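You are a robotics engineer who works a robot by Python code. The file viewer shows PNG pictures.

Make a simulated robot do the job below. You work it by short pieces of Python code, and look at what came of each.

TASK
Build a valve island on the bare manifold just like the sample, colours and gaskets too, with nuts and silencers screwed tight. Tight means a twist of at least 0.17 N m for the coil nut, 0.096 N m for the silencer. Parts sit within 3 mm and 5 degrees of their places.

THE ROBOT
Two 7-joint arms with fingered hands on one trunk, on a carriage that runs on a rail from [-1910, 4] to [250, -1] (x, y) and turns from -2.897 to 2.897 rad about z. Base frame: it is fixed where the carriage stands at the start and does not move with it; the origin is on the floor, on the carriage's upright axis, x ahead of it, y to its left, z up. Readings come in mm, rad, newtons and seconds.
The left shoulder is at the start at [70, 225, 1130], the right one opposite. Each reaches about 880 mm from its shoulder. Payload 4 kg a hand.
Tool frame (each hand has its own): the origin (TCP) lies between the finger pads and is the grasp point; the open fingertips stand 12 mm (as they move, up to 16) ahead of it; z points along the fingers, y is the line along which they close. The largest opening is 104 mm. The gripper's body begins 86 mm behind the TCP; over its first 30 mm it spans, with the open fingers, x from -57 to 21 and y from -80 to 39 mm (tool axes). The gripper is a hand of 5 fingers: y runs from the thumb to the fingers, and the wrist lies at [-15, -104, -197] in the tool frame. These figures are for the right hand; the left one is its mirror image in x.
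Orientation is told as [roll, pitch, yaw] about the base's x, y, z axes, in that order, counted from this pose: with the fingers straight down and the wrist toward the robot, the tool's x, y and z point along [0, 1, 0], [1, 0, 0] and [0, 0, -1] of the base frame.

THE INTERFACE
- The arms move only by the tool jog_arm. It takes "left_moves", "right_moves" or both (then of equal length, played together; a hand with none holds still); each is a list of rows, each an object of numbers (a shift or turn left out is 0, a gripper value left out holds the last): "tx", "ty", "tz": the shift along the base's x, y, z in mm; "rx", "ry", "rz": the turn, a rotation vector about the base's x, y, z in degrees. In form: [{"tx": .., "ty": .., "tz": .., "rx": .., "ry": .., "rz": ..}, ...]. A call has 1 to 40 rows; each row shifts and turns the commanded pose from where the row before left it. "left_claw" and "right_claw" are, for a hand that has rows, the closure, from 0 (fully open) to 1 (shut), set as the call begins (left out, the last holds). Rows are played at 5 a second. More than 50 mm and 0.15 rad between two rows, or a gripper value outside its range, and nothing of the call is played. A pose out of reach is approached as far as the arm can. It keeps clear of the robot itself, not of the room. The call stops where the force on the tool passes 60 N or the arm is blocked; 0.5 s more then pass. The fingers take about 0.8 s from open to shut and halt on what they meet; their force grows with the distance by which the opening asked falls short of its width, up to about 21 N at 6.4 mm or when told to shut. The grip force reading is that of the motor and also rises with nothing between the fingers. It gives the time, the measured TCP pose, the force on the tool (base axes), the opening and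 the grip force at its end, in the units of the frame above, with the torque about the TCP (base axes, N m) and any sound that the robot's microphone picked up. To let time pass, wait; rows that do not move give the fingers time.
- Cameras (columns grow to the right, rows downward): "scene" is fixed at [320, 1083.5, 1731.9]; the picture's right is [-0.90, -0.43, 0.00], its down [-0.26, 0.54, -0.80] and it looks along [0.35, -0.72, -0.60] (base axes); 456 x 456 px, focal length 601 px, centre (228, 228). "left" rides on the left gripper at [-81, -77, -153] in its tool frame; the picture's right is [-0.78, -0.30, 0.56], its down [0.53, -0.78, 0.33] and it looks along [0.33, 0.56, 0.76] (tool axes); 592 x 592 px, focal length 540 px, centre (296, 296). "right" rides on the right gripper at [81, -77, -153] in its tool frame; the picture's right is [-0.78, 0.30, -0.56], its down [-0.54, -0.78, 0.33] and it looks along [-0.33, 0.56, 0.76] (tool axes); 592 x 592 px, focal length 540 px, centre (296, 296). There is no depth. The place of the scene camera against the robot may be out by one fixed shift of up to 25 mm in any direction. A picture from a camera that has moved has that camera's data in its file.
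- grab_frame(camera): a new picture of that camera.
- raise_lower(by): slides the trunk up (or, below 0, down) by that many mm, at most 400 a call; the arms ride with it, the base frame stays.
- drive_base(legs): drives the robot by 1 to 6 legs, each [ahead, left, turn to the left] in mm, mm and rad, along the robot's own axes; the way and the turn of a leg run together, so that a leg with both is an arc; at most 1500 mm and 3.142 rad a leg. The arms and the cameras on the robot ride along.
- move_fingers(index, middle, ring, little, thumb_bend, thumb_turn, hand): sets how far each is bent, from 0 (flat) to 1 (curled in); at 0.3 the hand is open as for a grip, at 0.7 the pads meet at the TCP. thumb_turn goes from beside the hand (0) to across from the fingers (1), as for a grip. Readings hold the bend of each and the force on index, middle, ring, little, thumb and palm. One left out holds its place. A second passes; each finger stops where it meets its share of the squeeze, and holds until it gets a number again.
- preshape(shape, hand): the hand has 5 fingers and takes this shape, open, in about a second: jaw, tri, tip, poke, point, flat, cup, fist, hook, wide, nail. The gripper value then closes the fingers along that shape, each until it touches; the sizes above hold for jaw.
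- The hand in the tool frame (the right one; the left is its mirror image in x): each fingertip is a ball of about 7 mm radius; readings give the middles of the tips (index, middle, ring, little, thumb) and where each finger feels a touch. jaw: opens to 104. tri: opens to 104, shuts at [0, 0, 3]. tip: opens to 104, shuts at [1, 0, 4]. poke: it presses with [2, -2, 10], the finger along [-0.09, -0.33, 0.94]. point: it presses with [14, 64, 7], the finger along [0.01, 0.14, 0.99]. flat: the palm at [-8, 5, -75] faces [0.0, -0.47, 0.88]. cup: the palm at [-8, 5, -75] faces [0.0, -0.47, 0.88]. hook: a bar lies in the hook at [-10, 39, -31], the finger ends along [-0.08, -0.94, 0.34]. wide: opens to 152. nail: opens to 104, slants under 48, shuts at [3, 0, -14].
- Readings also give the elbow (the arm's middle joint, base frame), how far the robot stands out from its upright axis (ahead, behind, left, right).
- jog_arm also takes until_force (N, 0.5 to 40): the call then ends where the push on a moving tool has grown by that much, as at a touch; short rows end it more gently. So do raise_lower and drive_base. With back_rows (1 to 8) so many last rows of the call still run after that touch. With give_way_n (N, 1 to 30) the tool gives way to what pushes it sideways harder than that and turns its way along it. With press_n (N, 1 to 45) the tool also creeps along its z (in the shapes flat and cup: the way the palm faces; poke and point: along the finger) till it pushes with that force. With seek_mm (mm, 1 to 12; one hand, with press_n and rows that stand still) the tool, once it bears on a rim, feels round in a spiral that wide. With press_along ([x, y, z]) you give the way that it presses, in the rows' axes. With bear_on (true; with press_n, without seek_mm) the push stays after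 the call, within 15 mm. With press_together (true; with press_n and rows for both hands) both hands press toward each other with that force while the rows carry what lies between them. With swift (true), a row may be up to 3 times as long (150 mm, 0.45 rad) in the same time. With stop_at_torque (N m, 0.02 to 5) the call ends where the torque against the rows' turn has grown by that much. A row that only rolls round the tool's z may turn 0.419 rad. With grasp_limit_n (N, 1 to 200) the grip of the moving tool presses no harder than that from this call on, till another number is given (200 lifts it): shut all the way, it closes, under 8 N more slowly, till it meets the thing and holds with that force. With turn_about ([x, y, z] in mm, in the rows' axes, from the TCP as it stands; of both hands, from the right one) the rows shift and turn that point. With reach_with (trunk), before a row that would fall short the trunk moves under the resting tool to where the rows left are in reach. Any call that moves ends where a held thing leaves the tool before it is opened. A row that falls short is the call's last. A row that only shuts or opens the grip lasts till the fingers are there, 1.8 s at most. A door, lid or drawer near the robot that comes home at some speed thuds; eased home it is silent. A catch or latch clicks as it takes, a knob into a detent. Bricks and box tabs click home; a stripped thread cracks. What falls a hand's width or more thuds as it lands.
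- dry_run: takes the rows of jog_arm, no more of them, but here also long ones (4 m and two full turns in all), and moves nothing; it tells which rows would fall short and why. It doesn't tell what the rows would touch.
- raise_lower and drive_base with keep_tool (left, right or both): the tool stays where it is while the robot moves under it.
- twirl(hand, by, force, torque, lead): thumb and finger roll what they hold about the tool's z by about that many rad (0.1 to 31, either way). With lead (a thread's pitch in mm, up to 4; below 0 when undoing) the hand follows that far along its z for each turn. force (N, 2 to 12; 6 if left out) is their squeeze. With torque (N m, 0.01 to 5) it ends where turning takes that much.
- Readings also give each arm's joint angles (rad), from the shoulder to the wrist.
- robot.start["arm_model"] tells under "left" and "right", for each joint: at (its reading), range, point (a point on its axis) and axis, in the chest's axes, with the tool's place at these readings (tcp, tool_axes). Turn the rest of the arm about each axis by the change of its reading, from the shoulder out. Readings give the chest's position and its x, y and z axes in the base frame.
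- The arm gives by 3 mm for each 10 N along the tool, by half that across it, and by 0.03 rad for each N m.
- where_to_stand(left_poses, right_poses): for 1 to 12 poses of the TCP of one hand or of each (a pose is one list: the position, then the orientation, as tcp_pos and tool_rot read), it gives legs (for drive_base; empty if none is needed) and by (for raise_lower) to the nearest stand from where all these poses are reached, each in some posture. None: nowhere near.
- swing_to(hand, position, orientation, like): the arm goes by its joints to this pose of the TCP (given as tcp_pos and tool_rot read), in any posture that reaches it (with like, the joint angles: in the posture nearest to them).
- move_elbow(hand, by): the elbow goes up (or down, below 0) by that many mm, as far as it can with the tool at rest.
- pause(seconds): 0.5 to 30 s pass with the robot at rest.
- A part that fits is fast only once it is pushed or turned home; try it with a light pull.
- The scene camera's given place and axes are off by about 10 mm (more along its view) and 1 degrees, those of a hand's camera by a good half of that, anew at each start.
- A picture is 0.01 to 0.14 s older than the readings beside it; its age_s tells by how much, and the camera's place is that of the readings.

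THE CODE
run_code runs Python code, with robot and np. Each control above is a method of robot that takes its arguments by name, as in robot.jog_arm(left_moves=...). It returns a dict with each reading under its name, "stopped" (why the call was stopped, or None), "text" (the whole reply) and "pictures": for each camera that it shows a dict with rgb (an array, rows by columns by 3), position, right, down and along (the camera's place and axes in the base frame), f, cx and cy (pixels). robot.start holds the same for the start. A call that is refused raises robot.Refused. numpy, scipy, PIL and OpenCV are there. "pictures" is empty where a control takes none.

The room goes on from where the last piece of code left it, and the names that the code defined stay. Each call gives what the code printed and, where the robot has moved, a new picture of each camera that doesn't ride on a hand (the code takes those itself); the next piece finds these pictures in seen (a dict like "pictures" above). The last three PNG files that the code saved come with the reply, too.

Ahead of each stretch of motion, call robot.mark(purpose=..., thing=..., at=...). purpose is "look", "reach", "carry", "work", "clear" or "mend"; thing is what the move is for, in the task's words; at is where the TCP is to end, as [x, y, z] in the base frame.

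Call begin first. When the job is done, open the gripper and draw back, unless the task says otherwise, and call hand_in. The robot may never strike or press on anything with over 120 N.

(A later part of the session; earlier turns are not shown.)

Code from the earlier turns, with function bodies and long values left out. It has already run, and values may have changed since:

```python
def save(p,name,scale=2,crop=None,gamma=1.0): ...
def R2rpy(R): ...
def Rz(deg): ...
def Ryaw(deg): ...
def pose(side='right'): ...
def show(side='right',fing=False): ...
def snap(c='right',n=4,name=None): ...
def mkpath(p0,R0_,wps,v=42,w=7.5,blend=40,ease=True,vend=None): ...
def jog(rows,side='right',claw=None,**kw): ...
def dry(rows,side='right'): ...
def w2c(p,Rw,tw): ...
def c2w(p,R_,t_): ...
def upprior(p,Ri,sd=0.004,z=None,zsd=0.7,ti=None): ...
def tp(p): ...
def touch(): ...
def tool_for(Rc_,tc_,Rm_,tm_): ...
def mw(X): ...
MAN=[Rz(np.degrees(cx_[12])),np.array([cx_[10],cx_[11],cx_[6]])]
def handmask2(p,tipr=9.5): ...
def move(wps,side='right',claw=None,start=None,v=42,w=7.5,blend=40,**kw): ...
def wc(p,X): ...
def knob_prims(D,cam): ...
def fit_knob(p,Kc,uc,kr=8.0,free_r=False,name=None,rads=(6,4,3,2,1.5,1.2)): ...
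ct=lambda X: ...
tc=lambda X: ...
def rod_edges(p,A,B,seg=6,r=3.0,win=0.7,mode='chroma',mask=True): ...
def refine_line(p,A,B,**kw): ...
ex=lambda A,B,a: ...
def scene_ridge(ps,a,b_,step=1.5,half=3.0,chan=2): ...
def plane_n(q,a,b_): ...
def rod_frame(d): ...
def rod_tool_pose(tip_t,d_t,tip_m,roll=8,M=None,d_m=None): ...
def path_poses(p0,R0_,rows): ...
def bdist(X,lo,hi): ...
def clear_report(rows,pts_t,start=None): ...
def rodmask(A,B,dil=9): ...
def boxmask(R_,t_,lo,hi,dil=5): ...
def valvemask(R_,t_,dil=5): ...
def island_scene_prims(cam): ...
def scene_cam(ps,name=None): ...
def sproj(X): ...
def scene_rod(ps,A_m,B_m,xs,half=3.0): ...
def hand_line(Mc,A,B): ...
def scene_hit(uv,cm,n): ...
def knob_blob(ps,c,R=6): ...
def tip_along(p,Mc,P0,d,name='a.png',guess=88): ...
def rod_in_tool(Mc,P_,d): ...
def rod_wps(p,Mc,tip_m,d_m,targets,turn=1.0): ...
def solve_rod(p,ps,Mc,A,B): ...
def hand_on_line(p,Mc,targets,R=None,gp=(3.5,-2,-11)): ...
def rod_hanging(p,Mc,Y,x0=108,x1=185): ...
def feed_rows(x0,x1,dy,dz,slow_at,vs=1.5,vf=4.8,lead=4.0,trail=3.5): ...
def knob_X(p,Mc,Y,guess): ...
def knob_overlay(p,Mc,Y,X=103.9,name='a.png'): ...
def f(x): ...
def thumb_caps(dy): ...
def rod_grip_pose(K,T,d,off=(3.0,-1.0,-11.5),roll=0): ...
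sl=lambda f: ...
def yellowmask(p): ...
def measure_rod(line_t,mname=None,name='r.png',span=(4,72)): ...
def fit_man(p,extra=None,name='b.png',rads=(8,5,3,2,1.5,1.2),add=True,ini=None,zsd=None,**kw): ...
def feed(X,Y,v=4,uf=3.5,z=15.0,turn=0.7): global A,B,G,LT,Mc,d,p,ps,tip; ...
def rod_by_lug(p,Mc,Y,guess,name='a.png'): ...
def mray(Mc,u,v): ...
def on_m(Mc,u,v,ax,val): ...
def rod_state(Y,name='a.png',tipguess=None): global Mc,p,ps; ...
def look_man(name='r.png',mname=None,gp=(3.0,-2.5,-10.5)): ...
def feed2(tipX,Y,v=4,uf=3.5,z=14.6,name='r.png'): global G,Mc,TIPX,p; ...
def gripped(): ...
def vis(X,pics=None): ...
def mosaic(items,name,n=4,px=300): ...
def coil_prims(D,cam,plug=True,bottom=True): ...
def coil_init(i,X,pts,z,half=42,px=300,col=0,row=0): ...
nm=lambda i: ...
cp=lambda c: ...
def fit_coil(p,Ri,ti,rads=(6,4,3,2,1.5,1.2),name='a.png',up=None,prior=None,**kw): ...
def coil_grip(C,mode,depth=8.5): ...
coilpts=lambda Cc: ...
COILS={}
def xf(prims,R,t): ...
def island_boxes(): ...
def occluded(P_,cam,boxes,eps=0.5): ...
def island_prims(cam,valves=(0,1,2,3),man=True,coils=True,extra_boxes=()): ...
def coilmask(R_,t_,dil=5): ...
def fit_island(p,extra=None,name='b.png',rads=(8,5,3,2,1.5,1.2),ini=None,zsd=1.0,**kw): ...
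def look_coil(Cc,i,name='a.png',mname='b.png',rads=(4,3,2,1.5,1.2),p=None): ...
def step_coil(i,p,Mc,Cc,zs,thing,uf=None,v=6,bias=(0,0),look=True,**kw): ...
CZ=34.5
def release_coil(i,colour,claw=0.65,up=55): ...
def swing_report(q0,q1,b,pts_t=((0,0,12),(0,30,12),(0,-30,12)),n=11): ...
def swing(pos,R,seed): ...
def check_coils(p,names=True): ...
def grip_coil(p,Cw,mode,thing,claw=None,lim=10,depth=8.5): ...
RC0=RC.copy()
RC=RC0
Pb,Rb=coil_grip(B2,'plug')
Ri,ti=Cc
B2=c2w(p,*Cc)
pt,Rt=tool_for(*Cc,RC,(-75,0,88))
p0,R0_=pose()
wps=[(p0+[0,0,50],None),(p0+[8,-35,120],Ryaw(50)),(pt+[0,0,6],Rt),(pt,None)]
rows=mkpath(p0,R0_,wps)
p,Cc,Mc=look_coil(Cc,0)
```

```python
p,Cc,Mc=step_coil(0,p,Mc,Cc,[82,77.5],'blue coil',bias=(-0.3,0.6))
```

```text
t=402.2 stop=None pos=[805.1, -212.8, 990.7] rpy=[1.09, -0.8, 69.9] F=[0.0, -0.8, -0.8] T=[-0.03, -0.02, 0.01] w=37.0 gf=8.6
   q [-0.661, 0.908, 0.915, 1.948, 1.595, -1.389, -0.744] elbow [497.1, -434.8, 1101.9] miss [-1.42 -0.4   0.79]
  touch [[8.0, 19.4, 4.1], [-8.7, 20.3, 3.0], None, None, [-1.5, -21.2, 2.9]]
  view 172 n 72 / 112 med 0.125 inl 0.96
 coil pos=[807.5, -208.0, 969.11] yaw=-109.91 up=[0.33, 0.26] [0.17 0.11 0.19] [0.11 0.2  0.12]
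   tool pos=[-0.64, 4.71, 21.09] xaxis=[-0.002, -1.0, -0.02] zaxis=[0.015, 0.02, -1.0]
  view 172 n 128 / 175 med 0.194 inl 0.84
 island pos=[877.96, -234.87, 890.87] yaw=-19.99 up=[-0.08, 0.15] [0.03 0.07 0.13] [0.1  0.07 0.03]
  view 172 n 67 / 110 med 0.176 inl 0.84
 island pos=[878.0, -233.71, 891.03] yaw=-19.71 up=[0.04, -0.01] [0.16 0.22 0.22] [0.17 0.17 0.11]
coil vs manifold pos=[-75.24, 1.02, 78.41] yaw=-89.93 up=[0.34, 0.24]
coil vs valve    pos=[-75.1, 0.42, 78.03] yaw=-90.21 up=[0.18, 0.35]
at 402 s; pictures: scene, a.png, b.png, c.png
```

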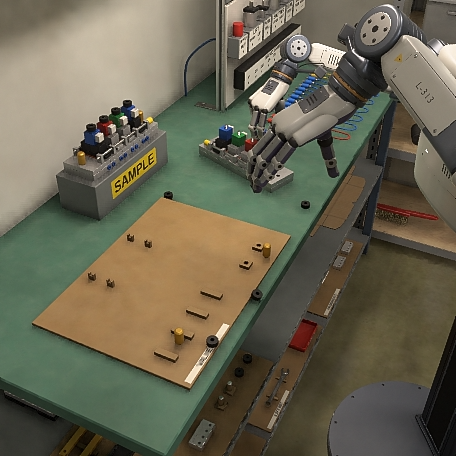

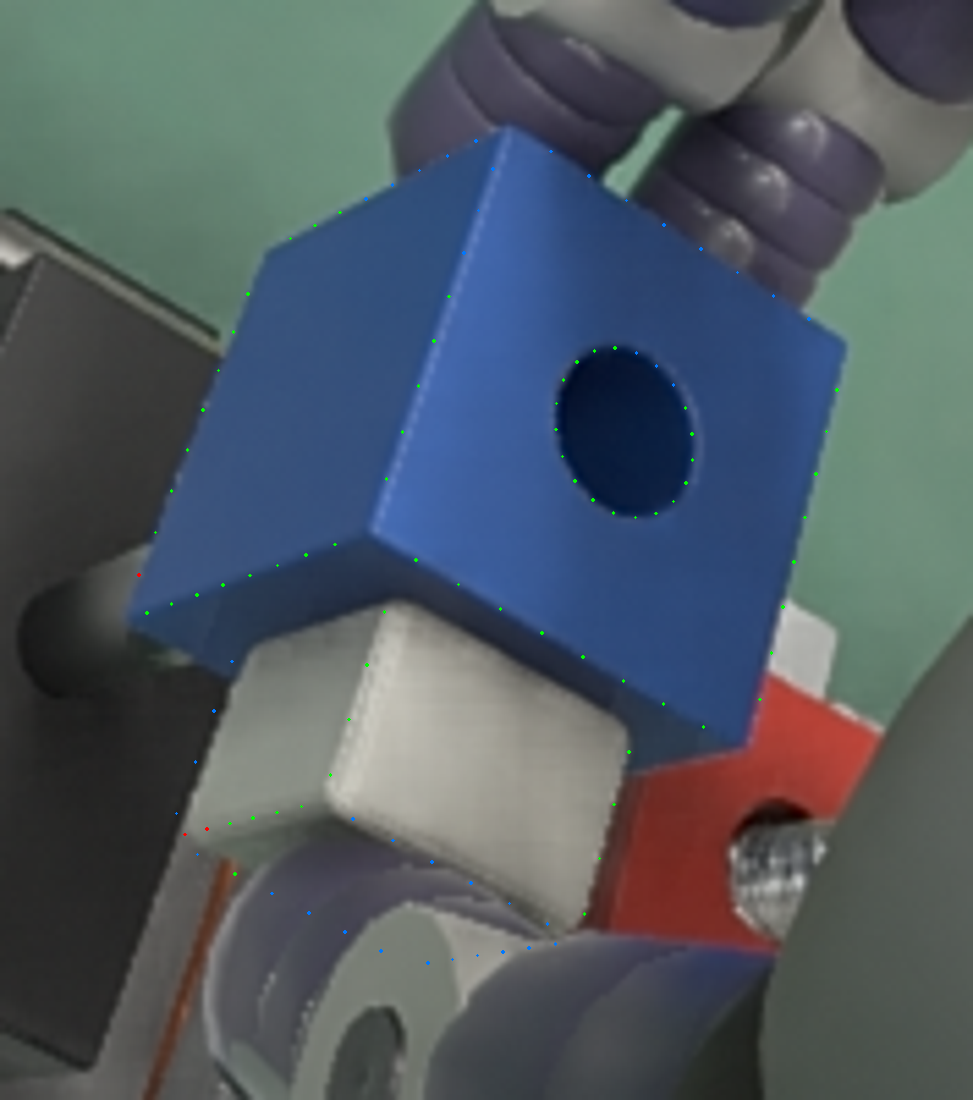

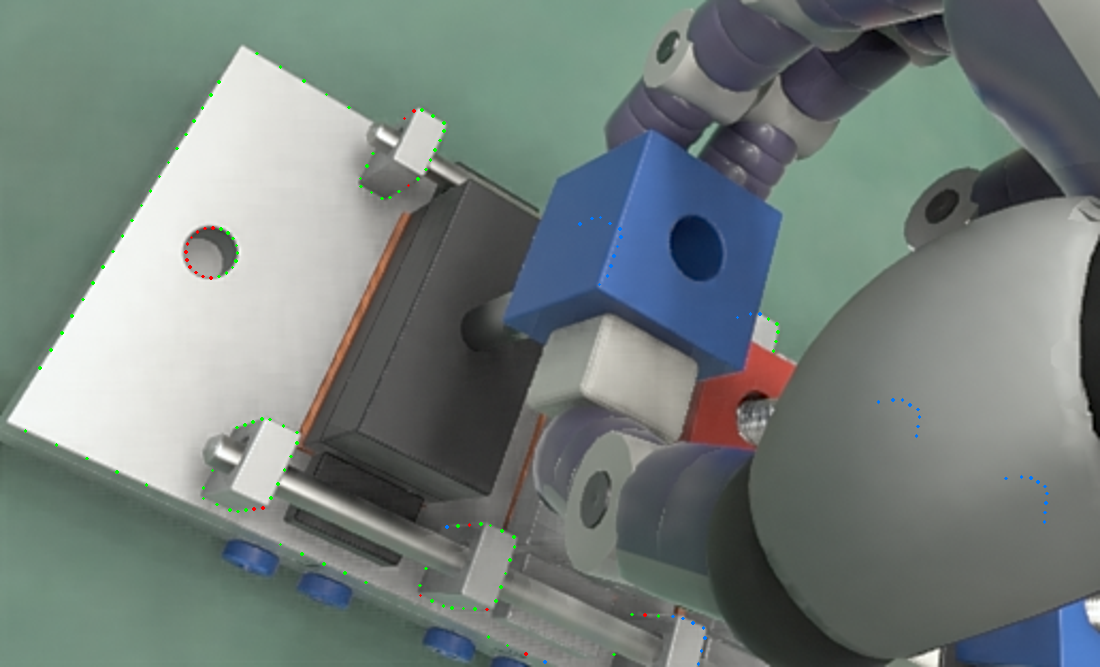

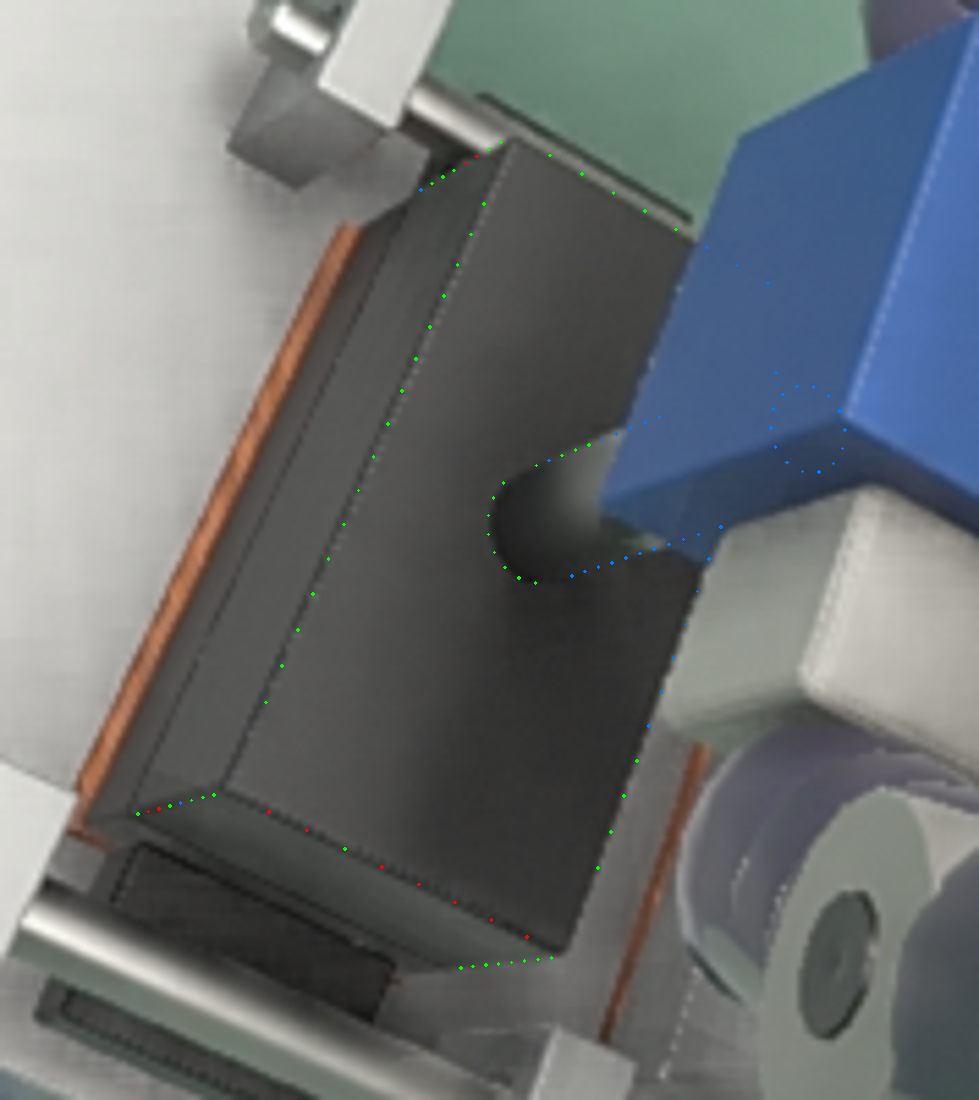

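```python
RC=Rz(-89.2)
p,Cc,Mc=step_coil(0,p,Mc,Cc,[66,32.5],'blue coil',uf=6,v=5,bias=(0,0.4)); RC=RC0; show(fing=True)
```

```text
t=404.5 stop=None pos=[804.8, -212.7, 946.2] rpy=[0.63, -1.32, 70.65] F=[-0.9, -0.7, 2.0] T=[-0.01, 0.01, -0.04] w=36.9 gf=8.4
   q [-0.648, 0.86, 0.815, 1.904, 1.553, -1.316, -0.836] elbow [488.1, -428.8, 1091.3] miss [-0.77  0.42  1.8 ]
  touch [[8.4, 20.3, 3.9], [-9.1, 19.0, 2.9], None, None, [-1.4, -20.3, 2.8]]
  view 173 n 68 / 112 med 0.142 inl 0.88
 coil pos=[807.11, -208.12, 926.25] yaw=-109.06 up=[-0.17, -0.23] [0.18 0.12 0.24] [0.12 0.21 0.14]
   tool pos=[-0.33, 4.37, 20.35] xaxis=[-0.006, -1.0, -0.017] zaxis=[0.013, 0.017, -1.0]
  view 173 n 108 / 162 med 0.143 inl 0.82
 island pos=[877.84, -234.78, 890.59] yaw=-20.11 up=[0.15, 0.15] [0.03 0.08 0.21] [0.1  0.1  0.04]
  view 173 n 26 / 109 med 0.171 inl 0.92
 island pos=[877.97, -233.81, 891.14] yaw=-19.77 up=[0.12, -0.17] [0.21 0.36 0.28] [0.21 0.18 0.12]
coil vs manifold pos=[-75.64, 0.6, 35.54] yaw=-88.95 up=[-0.17, -0.47]
coil vs valve    pos=[-75.48, 0.29, 34.89] yaw=-89.29 up=[-0.25, -0.16]
t=404.5 stop=None pos=[804.8, -212.7, 946.2] rpy=[0.63, -1.32, 70.65] F=[-0.9, -0.7, 2.0] T=[-0.01, 0.01, -0.04] w=36.9 gf=8.4
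  tips=[[8.6, 24.9, 4.8], [-9.8, 25.1, 2.4], [-24.9, -5.4, -66.2], [-36.9, -4.5, -69.9], [-1.1, -25.8, 2.6]] ff=[3.9, 3.3, 0.0, 0.1, 8.2, 0.0] bend=[0.56, 0.56, 1.0, 1.0, 0.56, 1.0] q=[-0.648, 0.86, 0.815, 1.904, 1.553, -1.316, -0.836] elbow=[488.1, -428.8, 1091.3]
at 405 s; pictures: scene, a.png, b.png, c.png
```

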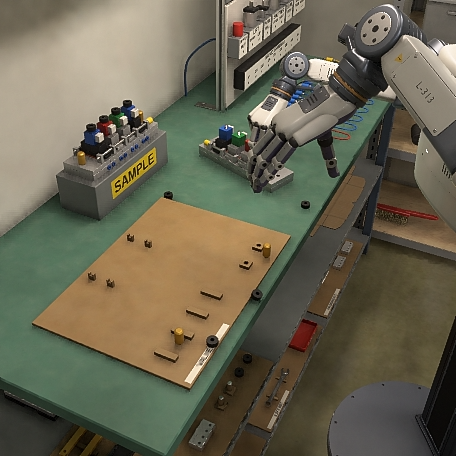

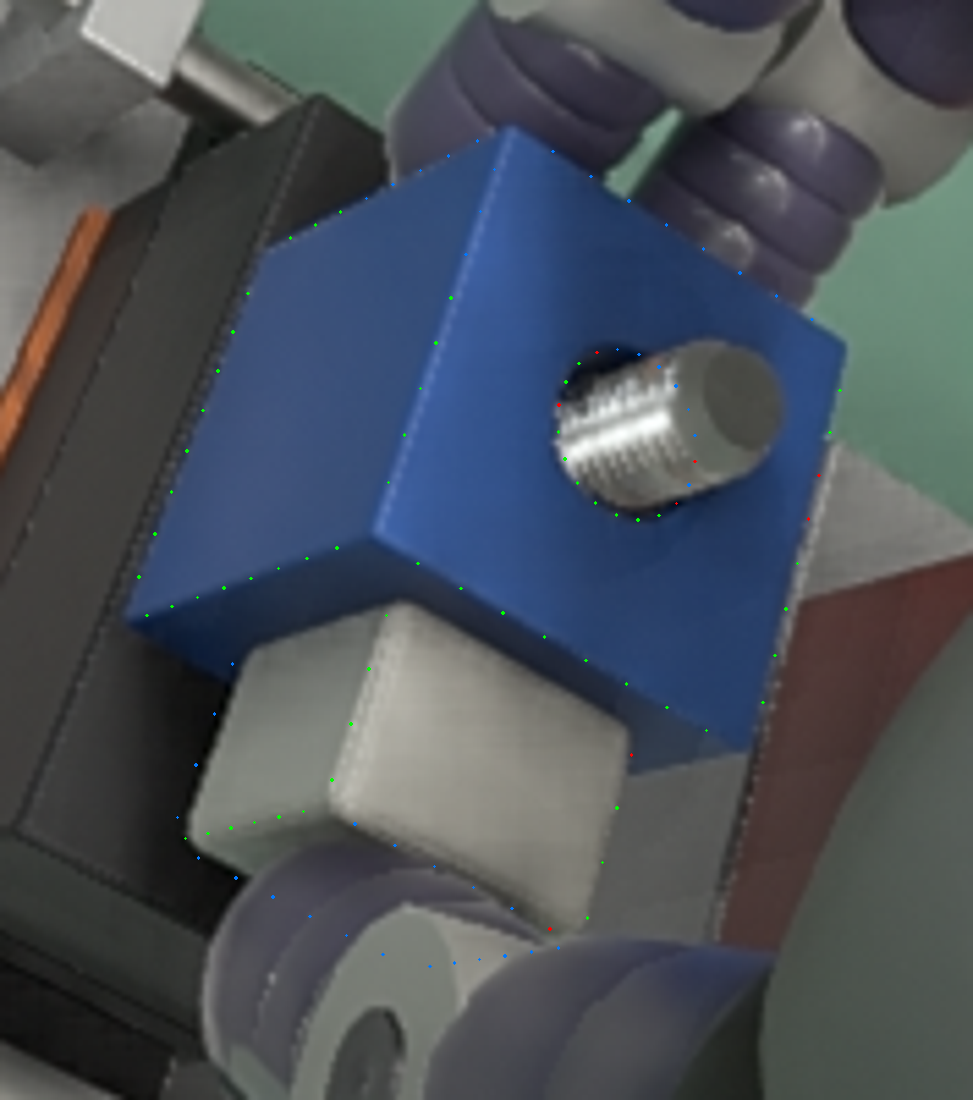

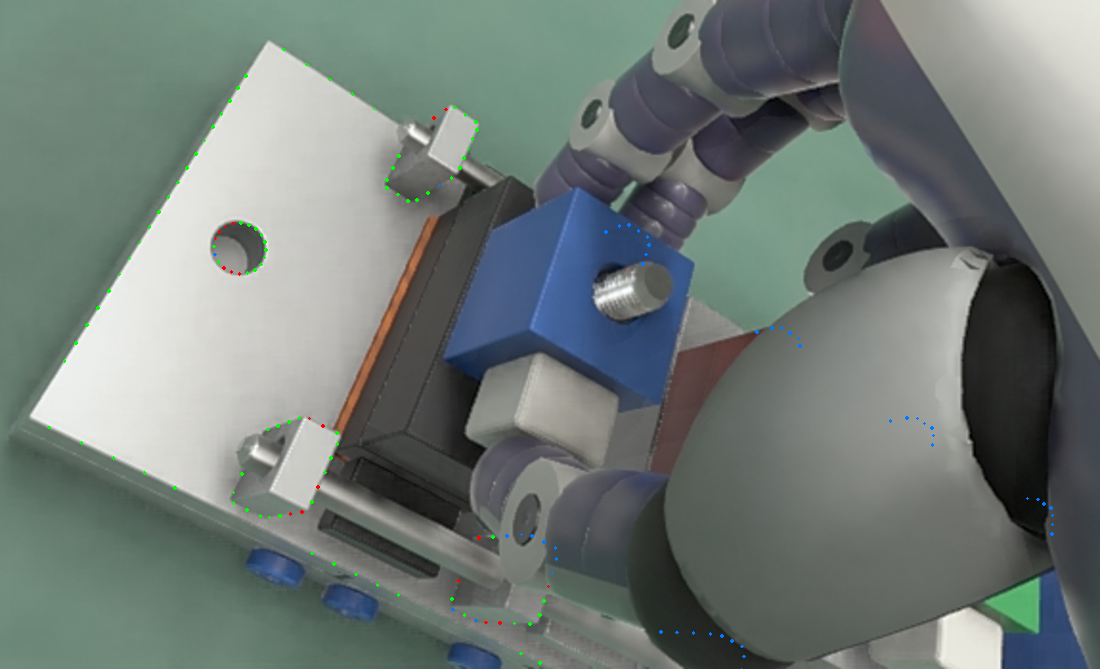

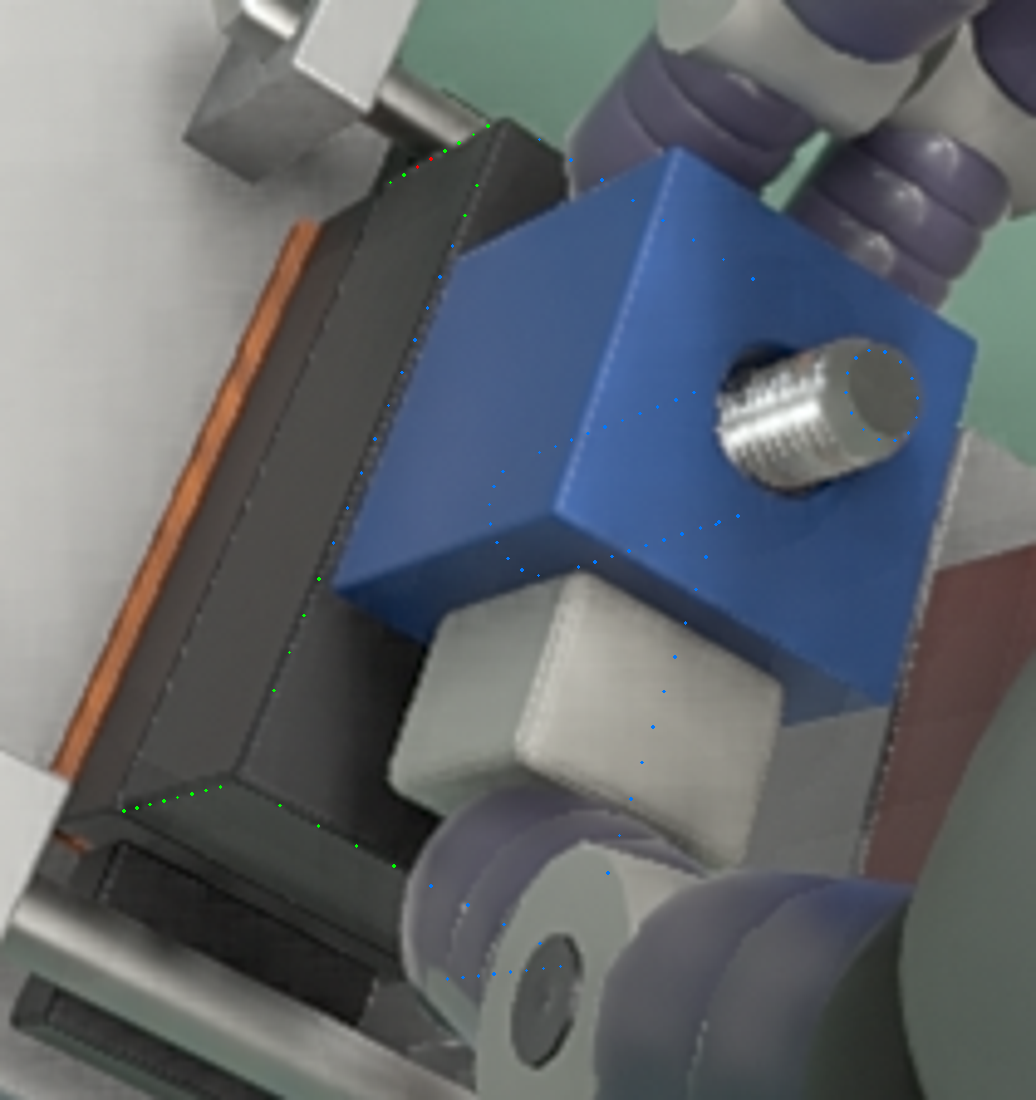

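```python
p0,R0_=pose(); robot.mark(purpose='clear',thing='blue coil',at=[float(p0[0]),float(p0[1]),float(p0[2]+45)])
r=jog([{'tz':1.5},{}],claw=0.47); COILS[0]='blue'; show(fing=True); touch()
C4=(MAN[0]@Rz(-84),mw((75.2,1.0,CZ))); P4,R4=coil_grip(C4,'plug'); print(P4,np.degrees(R2rpy(R4)))
p0,R0_=pose(); robot.mark(purpose='mend',thing='blue coil',at=[float(v) for v in P4])
zt=994
wps=[((p0[0],p0[1],zt),None),((P4[0],P4[1],zt),R4),(P4+[0,0,30],None)]
rows=mkpath(p0,R0_,wps,v=35,blend=20); clear_report(rows,[[0,0,12],[0,35,12],[0,-35,12]])
move(wps,v=35,blend=20); touch()
p=snap('right',4); p['mask']=handmask2(p); save(p,'r.png',2)
p,Cc,Mc=look_coil(w2c(p,MAN[0]@Rz(-81),C4[1]),3,p=p,mname=None,rads=(6,4,3,2,1.5,1.2)); Mm=check_coils(p)
```

```text
t=405.4 stop=None pos=[805.4, -213.7, 945.9] rpy=[0.74, -1.32, 70.65] F=[-0.3, 0.0, 0.1] T=[0.02, 0.01, -0.01] w=53.4 gf=0.1
  tips=[[8.6, 35.0, 3.7], [-9.0, 34.4, 3.7], [-25.2, -7.2, -61.4], [-36.2, -6.9, -66.9], [0.2, -35.4, 3.2]] ff=[0.0, 0.0, 0.1, 0.0, 0.0, 0.0] bend=[0.49, 0.49, 0.99, 1.0, 0.51, 1.0] q=[-0.649, 0.86, 0.817, 1.902, 1.553, -1.318, -0.84] elbow=[488.1, -428.8, 1091.3]
  touch None
[ 947.21 -264.63  945.88] [ 0.    0.   76.02]
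[ 805. -214.  966.] [-0.65  0.88  0.87  1.92  1.58 -1.36 -0.81] 0.0 [ 492. -432. 1093.] held: sample 267 man 0 zmin 954 | hand: sample 212 man 69 | arm: man 223
[ 813. -216.  994.] [-0.64  0.92  0.92  1.92  1.61 -1.4  -0.78] 0.0 [ 505. -434. 1102.] held: sample 260 man 16 zmin 981 | hand: sample 205 man 94 | arm: man 247
[ 845. -228.  994.] [-0.59  1.    0.86  1.78  1.65 -1.4  -0.86] 0.0 [ 532. -433. 1116.] held: sample 229 man 16 zmin 981 | hand: sample 175 man 95 | arm: man 247
[ 879. -240.  994.] [-0.52  1.09  0.77  1.62  1.7  -1.39 -0.95] 0.0 [ 560. -430. 1132.] held: sample 198 man 16 zmin 982 | hand: sample 146 man 96 | arm: man 247
[ 912. -252.  994.] [-0.43  1.19  0.65  1.45  1.76 -1.37 -1.05] 0.0 [ 588. -425. 1153.] held: sample 170 man 16 zmin 982 | hand: sample 121 man 97 | arm: man 247
[ 944. -263.  993.] [-0.25  1.29  0.42  1.27  1.85 -1.36 -1.16] 0.0 [ 616. -415. 1175.] held: sample 146 man 15 zmin 981 | hand: sample 101 man 104 | arm: man 246
[ 947. -265.  976.] [-0.2   1.28  0.35  1.24  1.85 -1.34 -1.2 ] 0.0 [ 619. -412. 1170.] held: sample 143 man 0 zmin 964 | hand: sample 100 man 93 | arm: man 231
t=407.4 stop=None pos=[947.3, -266.2, 976.8] rpy=[-0.06, -0.06, 76.15] F=[-0.6, 0.5, -1.4] T=[0.0, -0.01, 0.02] w=55.8 gf=0.1
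   q [-0.248, 1.312, 0.34, 1.232, 1.906, -1.307, -1.213] elbow [618.7, -418.0, 1182.1] miss [ 0.09 -1.57  0.92]
  touch None
  view 174 n 104 / 112 med 0.164 inl 0.86
 coil pos=[950.13, -259.19, 925.79] yaw=-100.81 up=[-0.03, -0.54] [0.09 0.08 0.17] [0.11 0.14 0.1 ]
   tool pos=[-0.86, 7.47, 52.4] xaxis=[-0.053, -0.999, 0.008] zaxis=[-0.002, -0.008, -1.0]
  view 174 n 119 / 160 med 0.159 inl 0.91
 island pos=[878.86, -234.6, 890.81] yaw=-20.06 up=[-0.16, -0.19] [0.03 0.04 0.09] [0.08 0.04 0.03]
  view 174 n 44 / 51 med 0.232 inl 0.93
 island pos=[879.05, -233.62, 891.28] yaw=-20.61 up=[-0.17, 0.21] [0.1  0.14 0.25] [0.18 0.18 0.09]
coil vs manifold pos=[75.42, 1.49, 34.87] yaw=-80.74 up=[0.24, -0.29]
coil vs valve    pos=[75.66, 1.01, 34.21] yaw=-80.20 up=[0.39, -0.65]
  view 174 n 126 / 160 med 0.142 inl 0.92
 island pos=[878.86, -234.6, 890.81] yaw=-20.06 up=[-0.15, -0.18] [0.03 0.04 0.09] [0.08 0.04 0.02]
 coil 0 not visible 0
 coil 1 red pos=[-25.9, 1.01, 34.51] yaw=-88.86 up=[-0.61, -0.2] n 58 inl 0.91 sdyaw 0.09
 coil 2 green pos=[24.36, 1.69, 34.05] yaw=-89.22 up=[0.26, -0.54] n 85 inl 0.87 sdyaw 0.08
 coil 3 blue pos=[75.45, 1.49, 34.81] yaw=-80.74 up=[0.21, -0.23] n 88 inl 0.86 sdyaw 0.10
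at 407 s; pictures: scene, r.png, a.png, c.png
```

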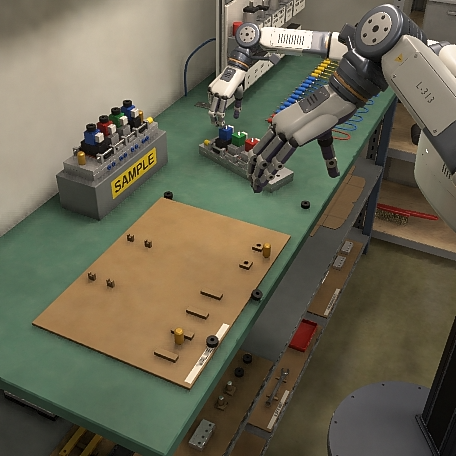

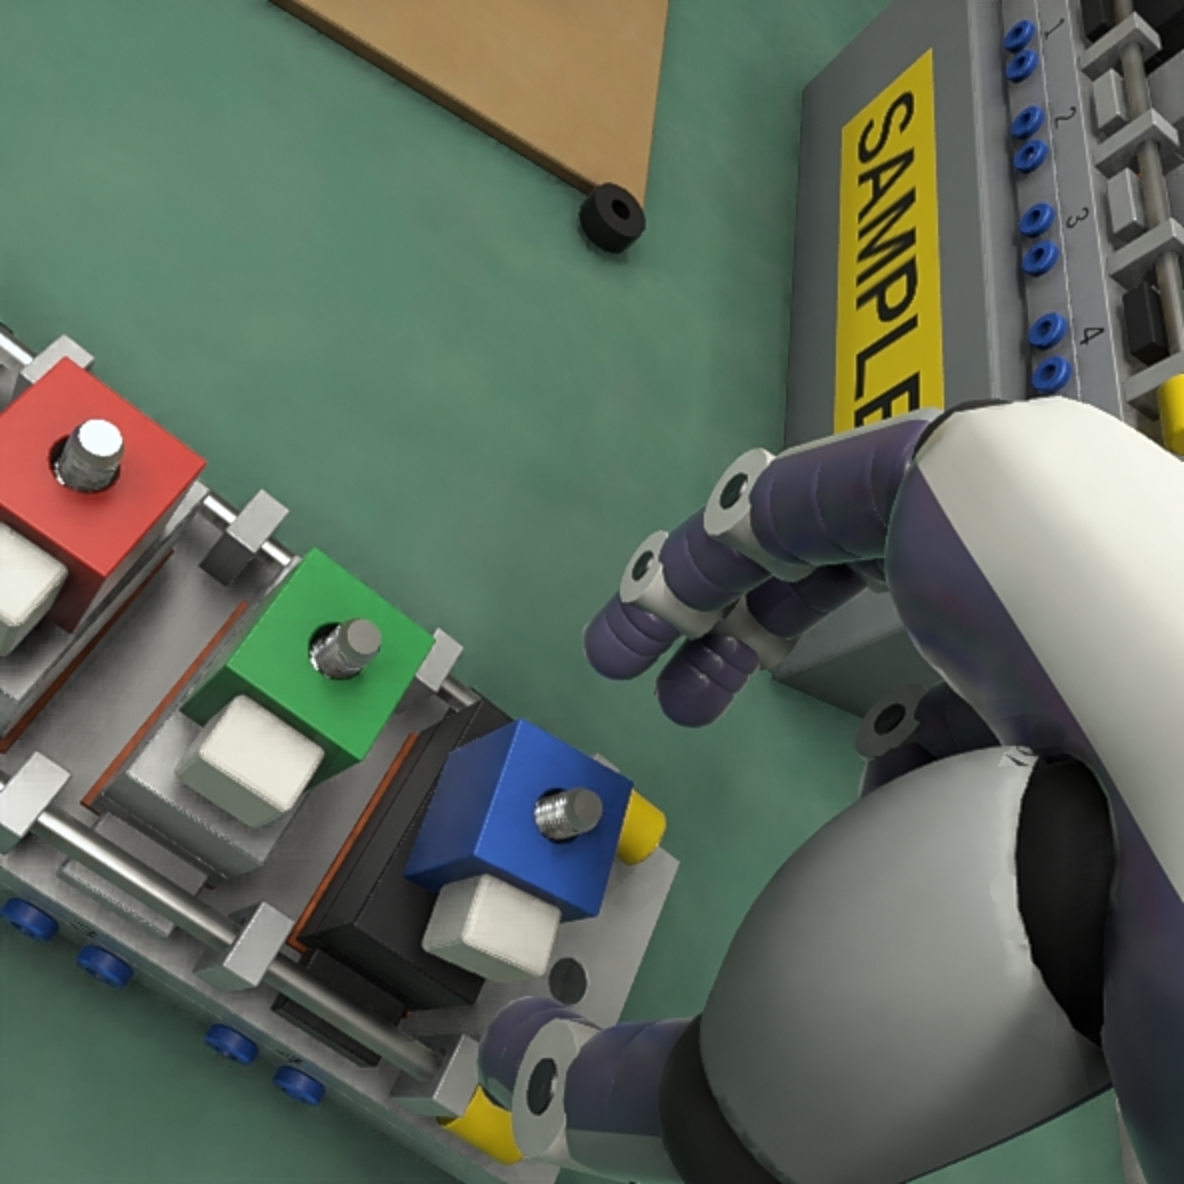

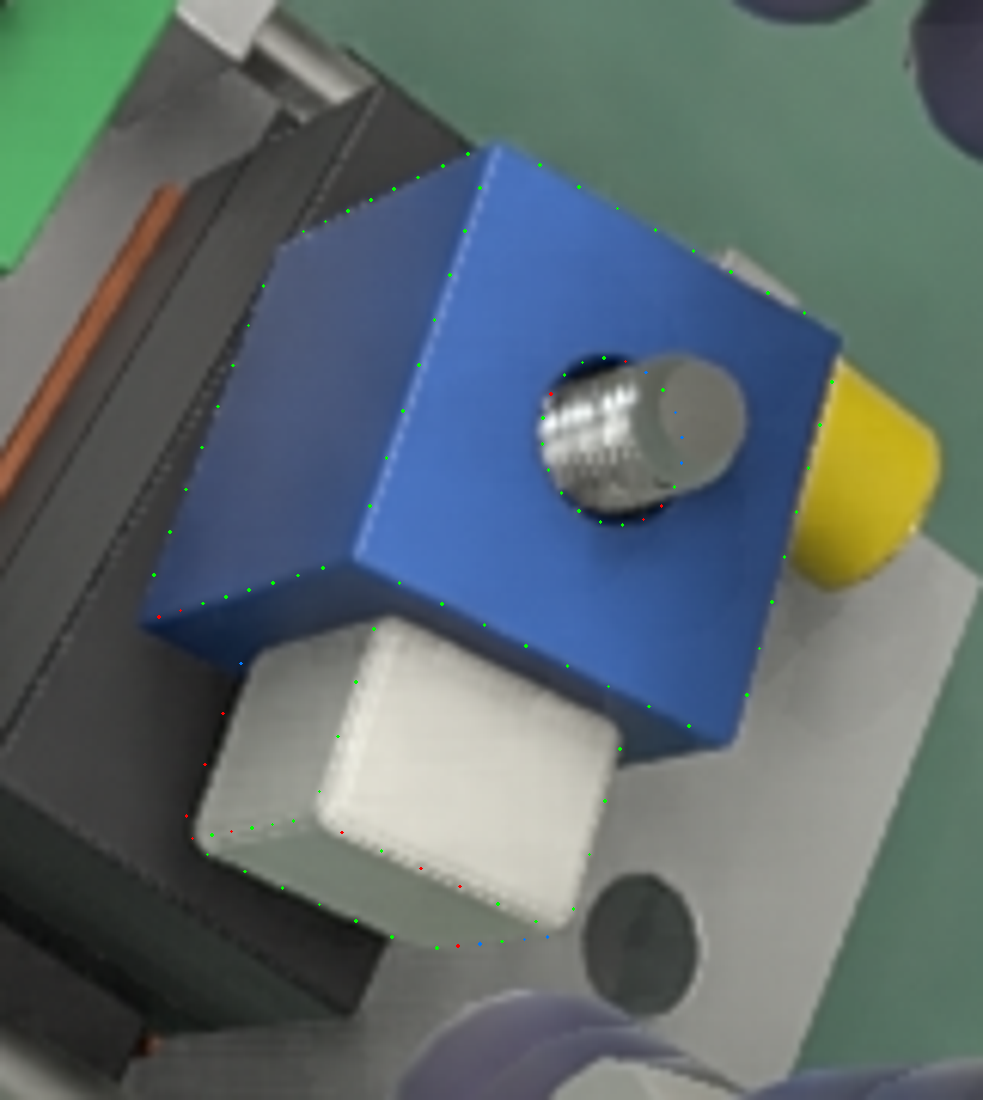

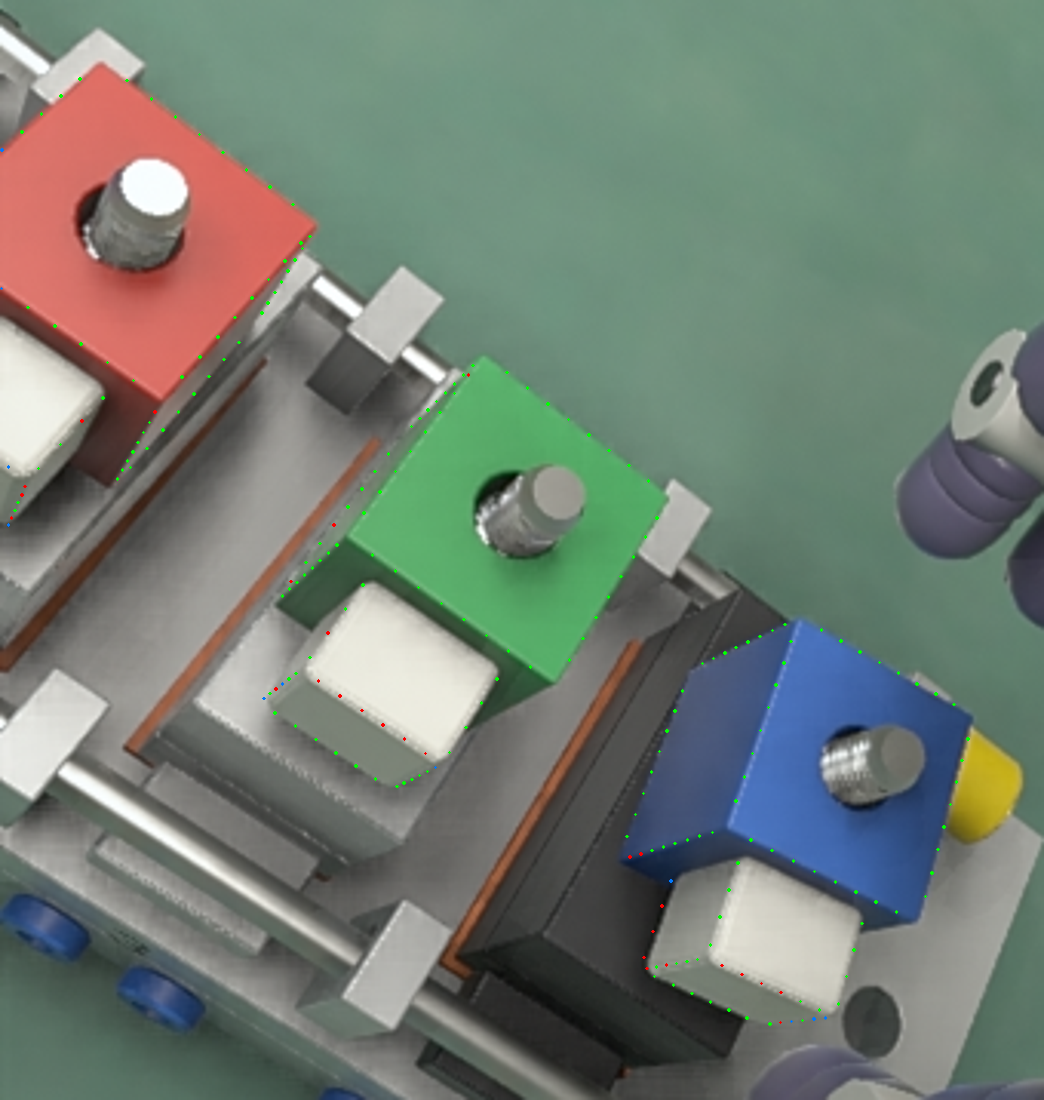

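```python
Rmw,tmw=c2w(p,*Mc)
C4=(Rmw@Rz(-89.5),Rmw@np.array([75.4,1.2,CZ+1])+tmw); P4,R4=coil_grip(C4,'plug'); P4=P4+R4[:,1]*0.8
move([(P4+[0,0,12],R4),(P4,None)],start=tp(p),v=15,blend=8); touch()
r=jog([{}]*3,claw=1.0,grasp_limit_n=6); show(fing=True); touch()
p=snap('right',4); p['mask']=handmask2(p)
p,Cc,Mc=look_coil(w2c(p,Rmw@Rz(-87),C4[1]-[0,0,1]),3,p=p,mname=None,rads=(8,6,4,3,2,1.5,1.2))
```

```text
t=408.4 stop=None pos=[947.0, -262.4, 945.1] rpy=[-0.17, 0.34, 70.47] F=[-1.3, -0.9, 0.7] T=[-0.02, -0.01, 0.01] w=55.8 gf=0.0
   q [-0.295, 1.271, 0.335, 1.267, 1.859, -1.194, -1.136] elbow [612.0, -417.9, 1170.0] miss [-0.89  1.52 -1.95]
  touch None
t=410.2 stop=None pos=[947.1, -262.8, 945.2] rpy=[-0.29, 0.34, 70.47] F=[-0.4, 0.1, -0.1] T=[-0.03, -0.01, 0.03] w=36.8 gf=5.9
  tips=[[9.2, 21.9, 4.5], [-9.5, 24.9, 3.5], [-24.4, -6.8, -59.9], [-35.9, -7.3, -66.4], [-0.6, -29.0, 2.3]] ff=[2.8, 2.3, 0.0, 0.1, 5.2, 0.0] bend=[0.58, 0.56, 0.98, 0.99, 0.55, 1.0] q=[-0.293, 1.272, 0.333, 1.265, 1.859, -1.194, -1.138] elbow=[612.0, -417.9, 1170.0]
  touch [[7.6, 17.1, 3.8], [-9.1, 19.8, 3.9], None, None, [1.1, -22.2, 3.8]]
  view 175 n 66 / 112 med 0.127 inl 0.89
 coil pos=[948.07, -260.1, 925.55] yaw=-101.53 up=[-0.05, 0.19] [0.14 0.11 0.19] [0.11 0.18 0.14]
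   tool pos=[0.15, 3.37, 20.47] xaxis=[-0.139, -0.99, 0.003] zaxis=[-0.003, -0.003, -1.0]
  view 175 n 93 / 146 med 0.185 inl 0.91
 island pos=[877.37, -234.42, 890.46] yaw=-20.01 up=[-0.07, -0.02] [0.03 0.04 0.1 ] [0.09 0.05 0.03]
  view 175 n 33 / 51 med 0.14 inl 0.85
 island pos=[877.42, -234.42, 891.13] yaw=-19.75 up=[-0.03, 0.03] [0.12 0.13 0.26] [0.19 0.19 0.11]
coil vs manifold pos=[75.26, 0.08, 35.01] yaw=-81.52 up=[-0.05, 0.2]
coil vs valve    pos=[75.2, -0.3, 34.37] yaw=-81.77 up=[-0.07, 0.15]
at 410 s; pictures: scene, a.png
```

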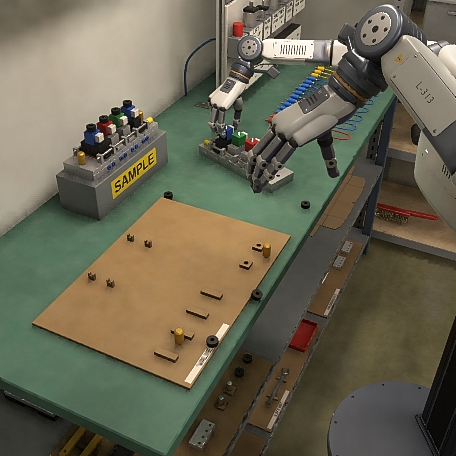

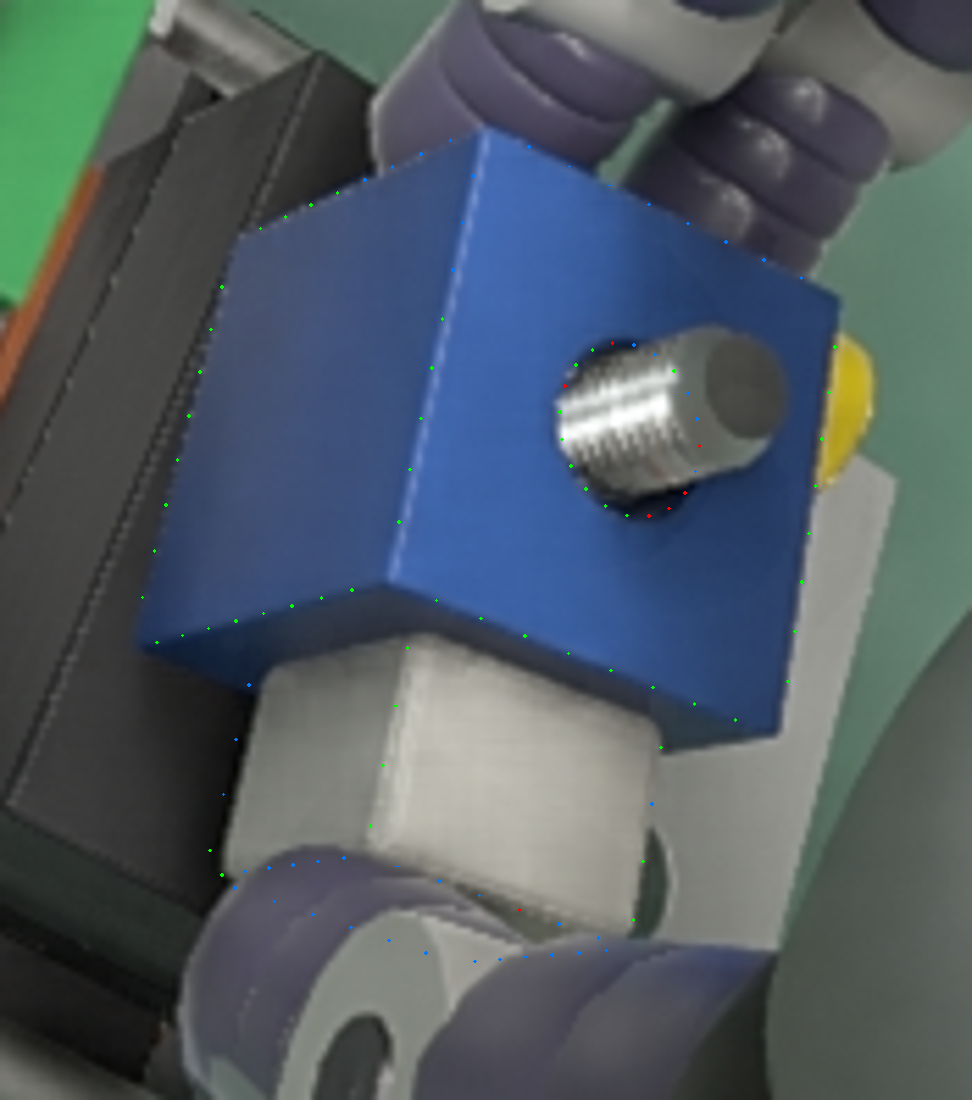

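```python
p0,R0_=pose(); off=R0_@np.array([0.15,3.6,0])
r=jog([{'rz':-4.0},{'rz':-4.0},{}],turn_about=[float(v) for v in off]); show(); touch()
p,Cc,Mc=look_coil(Cc,3,mname=None,rads=(8,6,4,3,2,1.5,1.2))
```

```text
t=411.2 stop=None pos=[946.6, -262.0, 944.9] rpy=[-0.34, 0.46, 62.22] F=[-0.2, -0.9, 1.7] T=[0.0, 0.01, -0.02] w=36.8 gf=6.0
  touch [[8.1, 17.0, 3.1], [-8.8, 19.6, 4.6], None, None, [1.1, -23.3, 3.3]]
  view 176 n 70 / 112 med 0.153 inl 0.87
 coil pos=[948.47, -259.42, 925.5] yaw=-109.58 up=[0.03, 0.16] [0.14 0.12 0.2 ] [0.11 0.18 0.14]
   tool pos=[-0.05, 3.43, 20.37] xaxis=[-0.143, -0.99, 0.006] zaxis=[-0.004, -0.005, -1.0]
  view 176 n 69 / 113 med 0.251 inl 0.87
 island pos=[877.42, -234.31, 890.9] yaw=-20.00 up=[0.07, -0.0] [0.05 0.05 0.15] [0.1  0.06 0.04]
  view 176 n 35 / 53 med 0.127 inl 0.86
 island pos=[877.73, -234.1, 891.18] yaw=-19.77 up=[-0.02, -0.08] [0.12 0.12 0.25] [0.19 0.19 0.13]
coil vs manifold pos=[75.31, 0.69, 34.7] yaw=-89.58 up=[-0.1, 0.14]
coil vs valve    pos=[75.14, 0.16, 34.33] yaw=-89.80 up=[-0.03, 0.24]
at 411 s; pictures: scene, a.png
```

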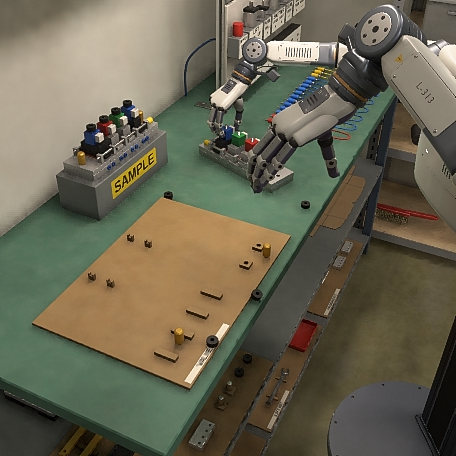

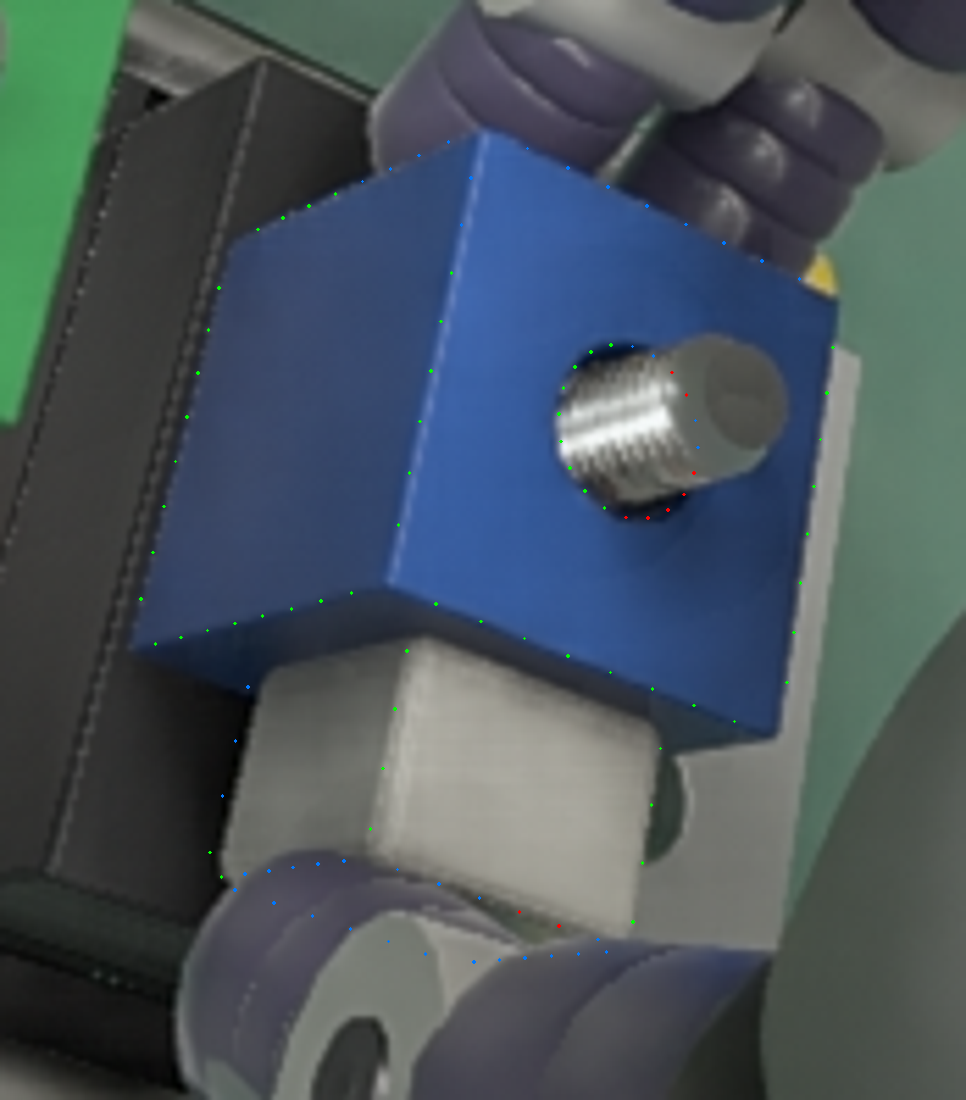

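```python
p0,R0_=pose(); robot.mark(purpose='clear',thing='blue coil',at=[float(p0[0]),float(p0[1]),float(p0[2]+50)])
r=jog([{'tz':1.0},{}],claw=0.47); touch()
move([(p0+[0,0,52],None)],v=30,blend=12)
p=snap('right',4); p['mask']=handmask2(p); Mm=check_coils(p)
NP={'A':(986,-2,868),'B':(660,-122,868),'C':(637,237,873),'D':(660,398,875)}
items=[]
for k,X in NP.items():
    v=vis(X); print(k,v[:8]); items+=[(i,X,25) for _,i,_ in v[:4]]+[(v[0][1],X,25)]*(4-len(v[:4])) if v else []
mosaic(items,'m.png',n=4,px=280)
```

```text
touch None
t=413.2 stop=None pos=[947.7, -259.3, 996.7] rpy=[-0.34, 0.46, 62.22] F=[-0.8, 0.5, 0.5] T=[0.01, 0.0, -0.04] w=55.5 gf=0.1
   q [-0.457, 1.283, 0.59, 1.393, 1.772, -1.201, -0.883] elbow [600.2, -422.7, 1178.1] miss [ 1.1  2.7 -0.2]
  view 177 n 102 / 129 med 0.193 inl 0.92
 island pos=[877.48, -234.29, 891.12] yaw=-20.01 up=[-0.02, -0.03] [0.05 0.05 0.17] [0.1  0.06 0.03]
 coil 0 not visible 0
 coil 1 not visible 11
 coil 2 green pos=[24.21, 0.89, 34.78] yaw=-89.43 up=[0.41, -0.07] n 85 inl 0.81 sdyaw 0.10
 coil 3 blue pos=[75.37, -0.11, 35.12] yaw=-89.32 up=[0.0, -0.02] n 85 inl 0.92 sdyaw 0.11
A [(363, 63, [455, 159]), (368, 7, [492, 179]), (376, 9, [409, 49]), (380, 8, [436, 76]), (381, 62, [409, 186]), (382, 72, [310, 36]), (382, 73, [310, 36]), (388, 66, [365, 77])]
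B []
C [(189, 158, [121, 290]), (236, 27, [33, 53]), (255, 157, [67, 343])]
D [(298, 158, [347, 109]), (343, 157, [273, 176]), (375, 11, [89, 60]), (375, 12, [88, 62])]
at 413 s; pictures: scene, c.png, m.png
```

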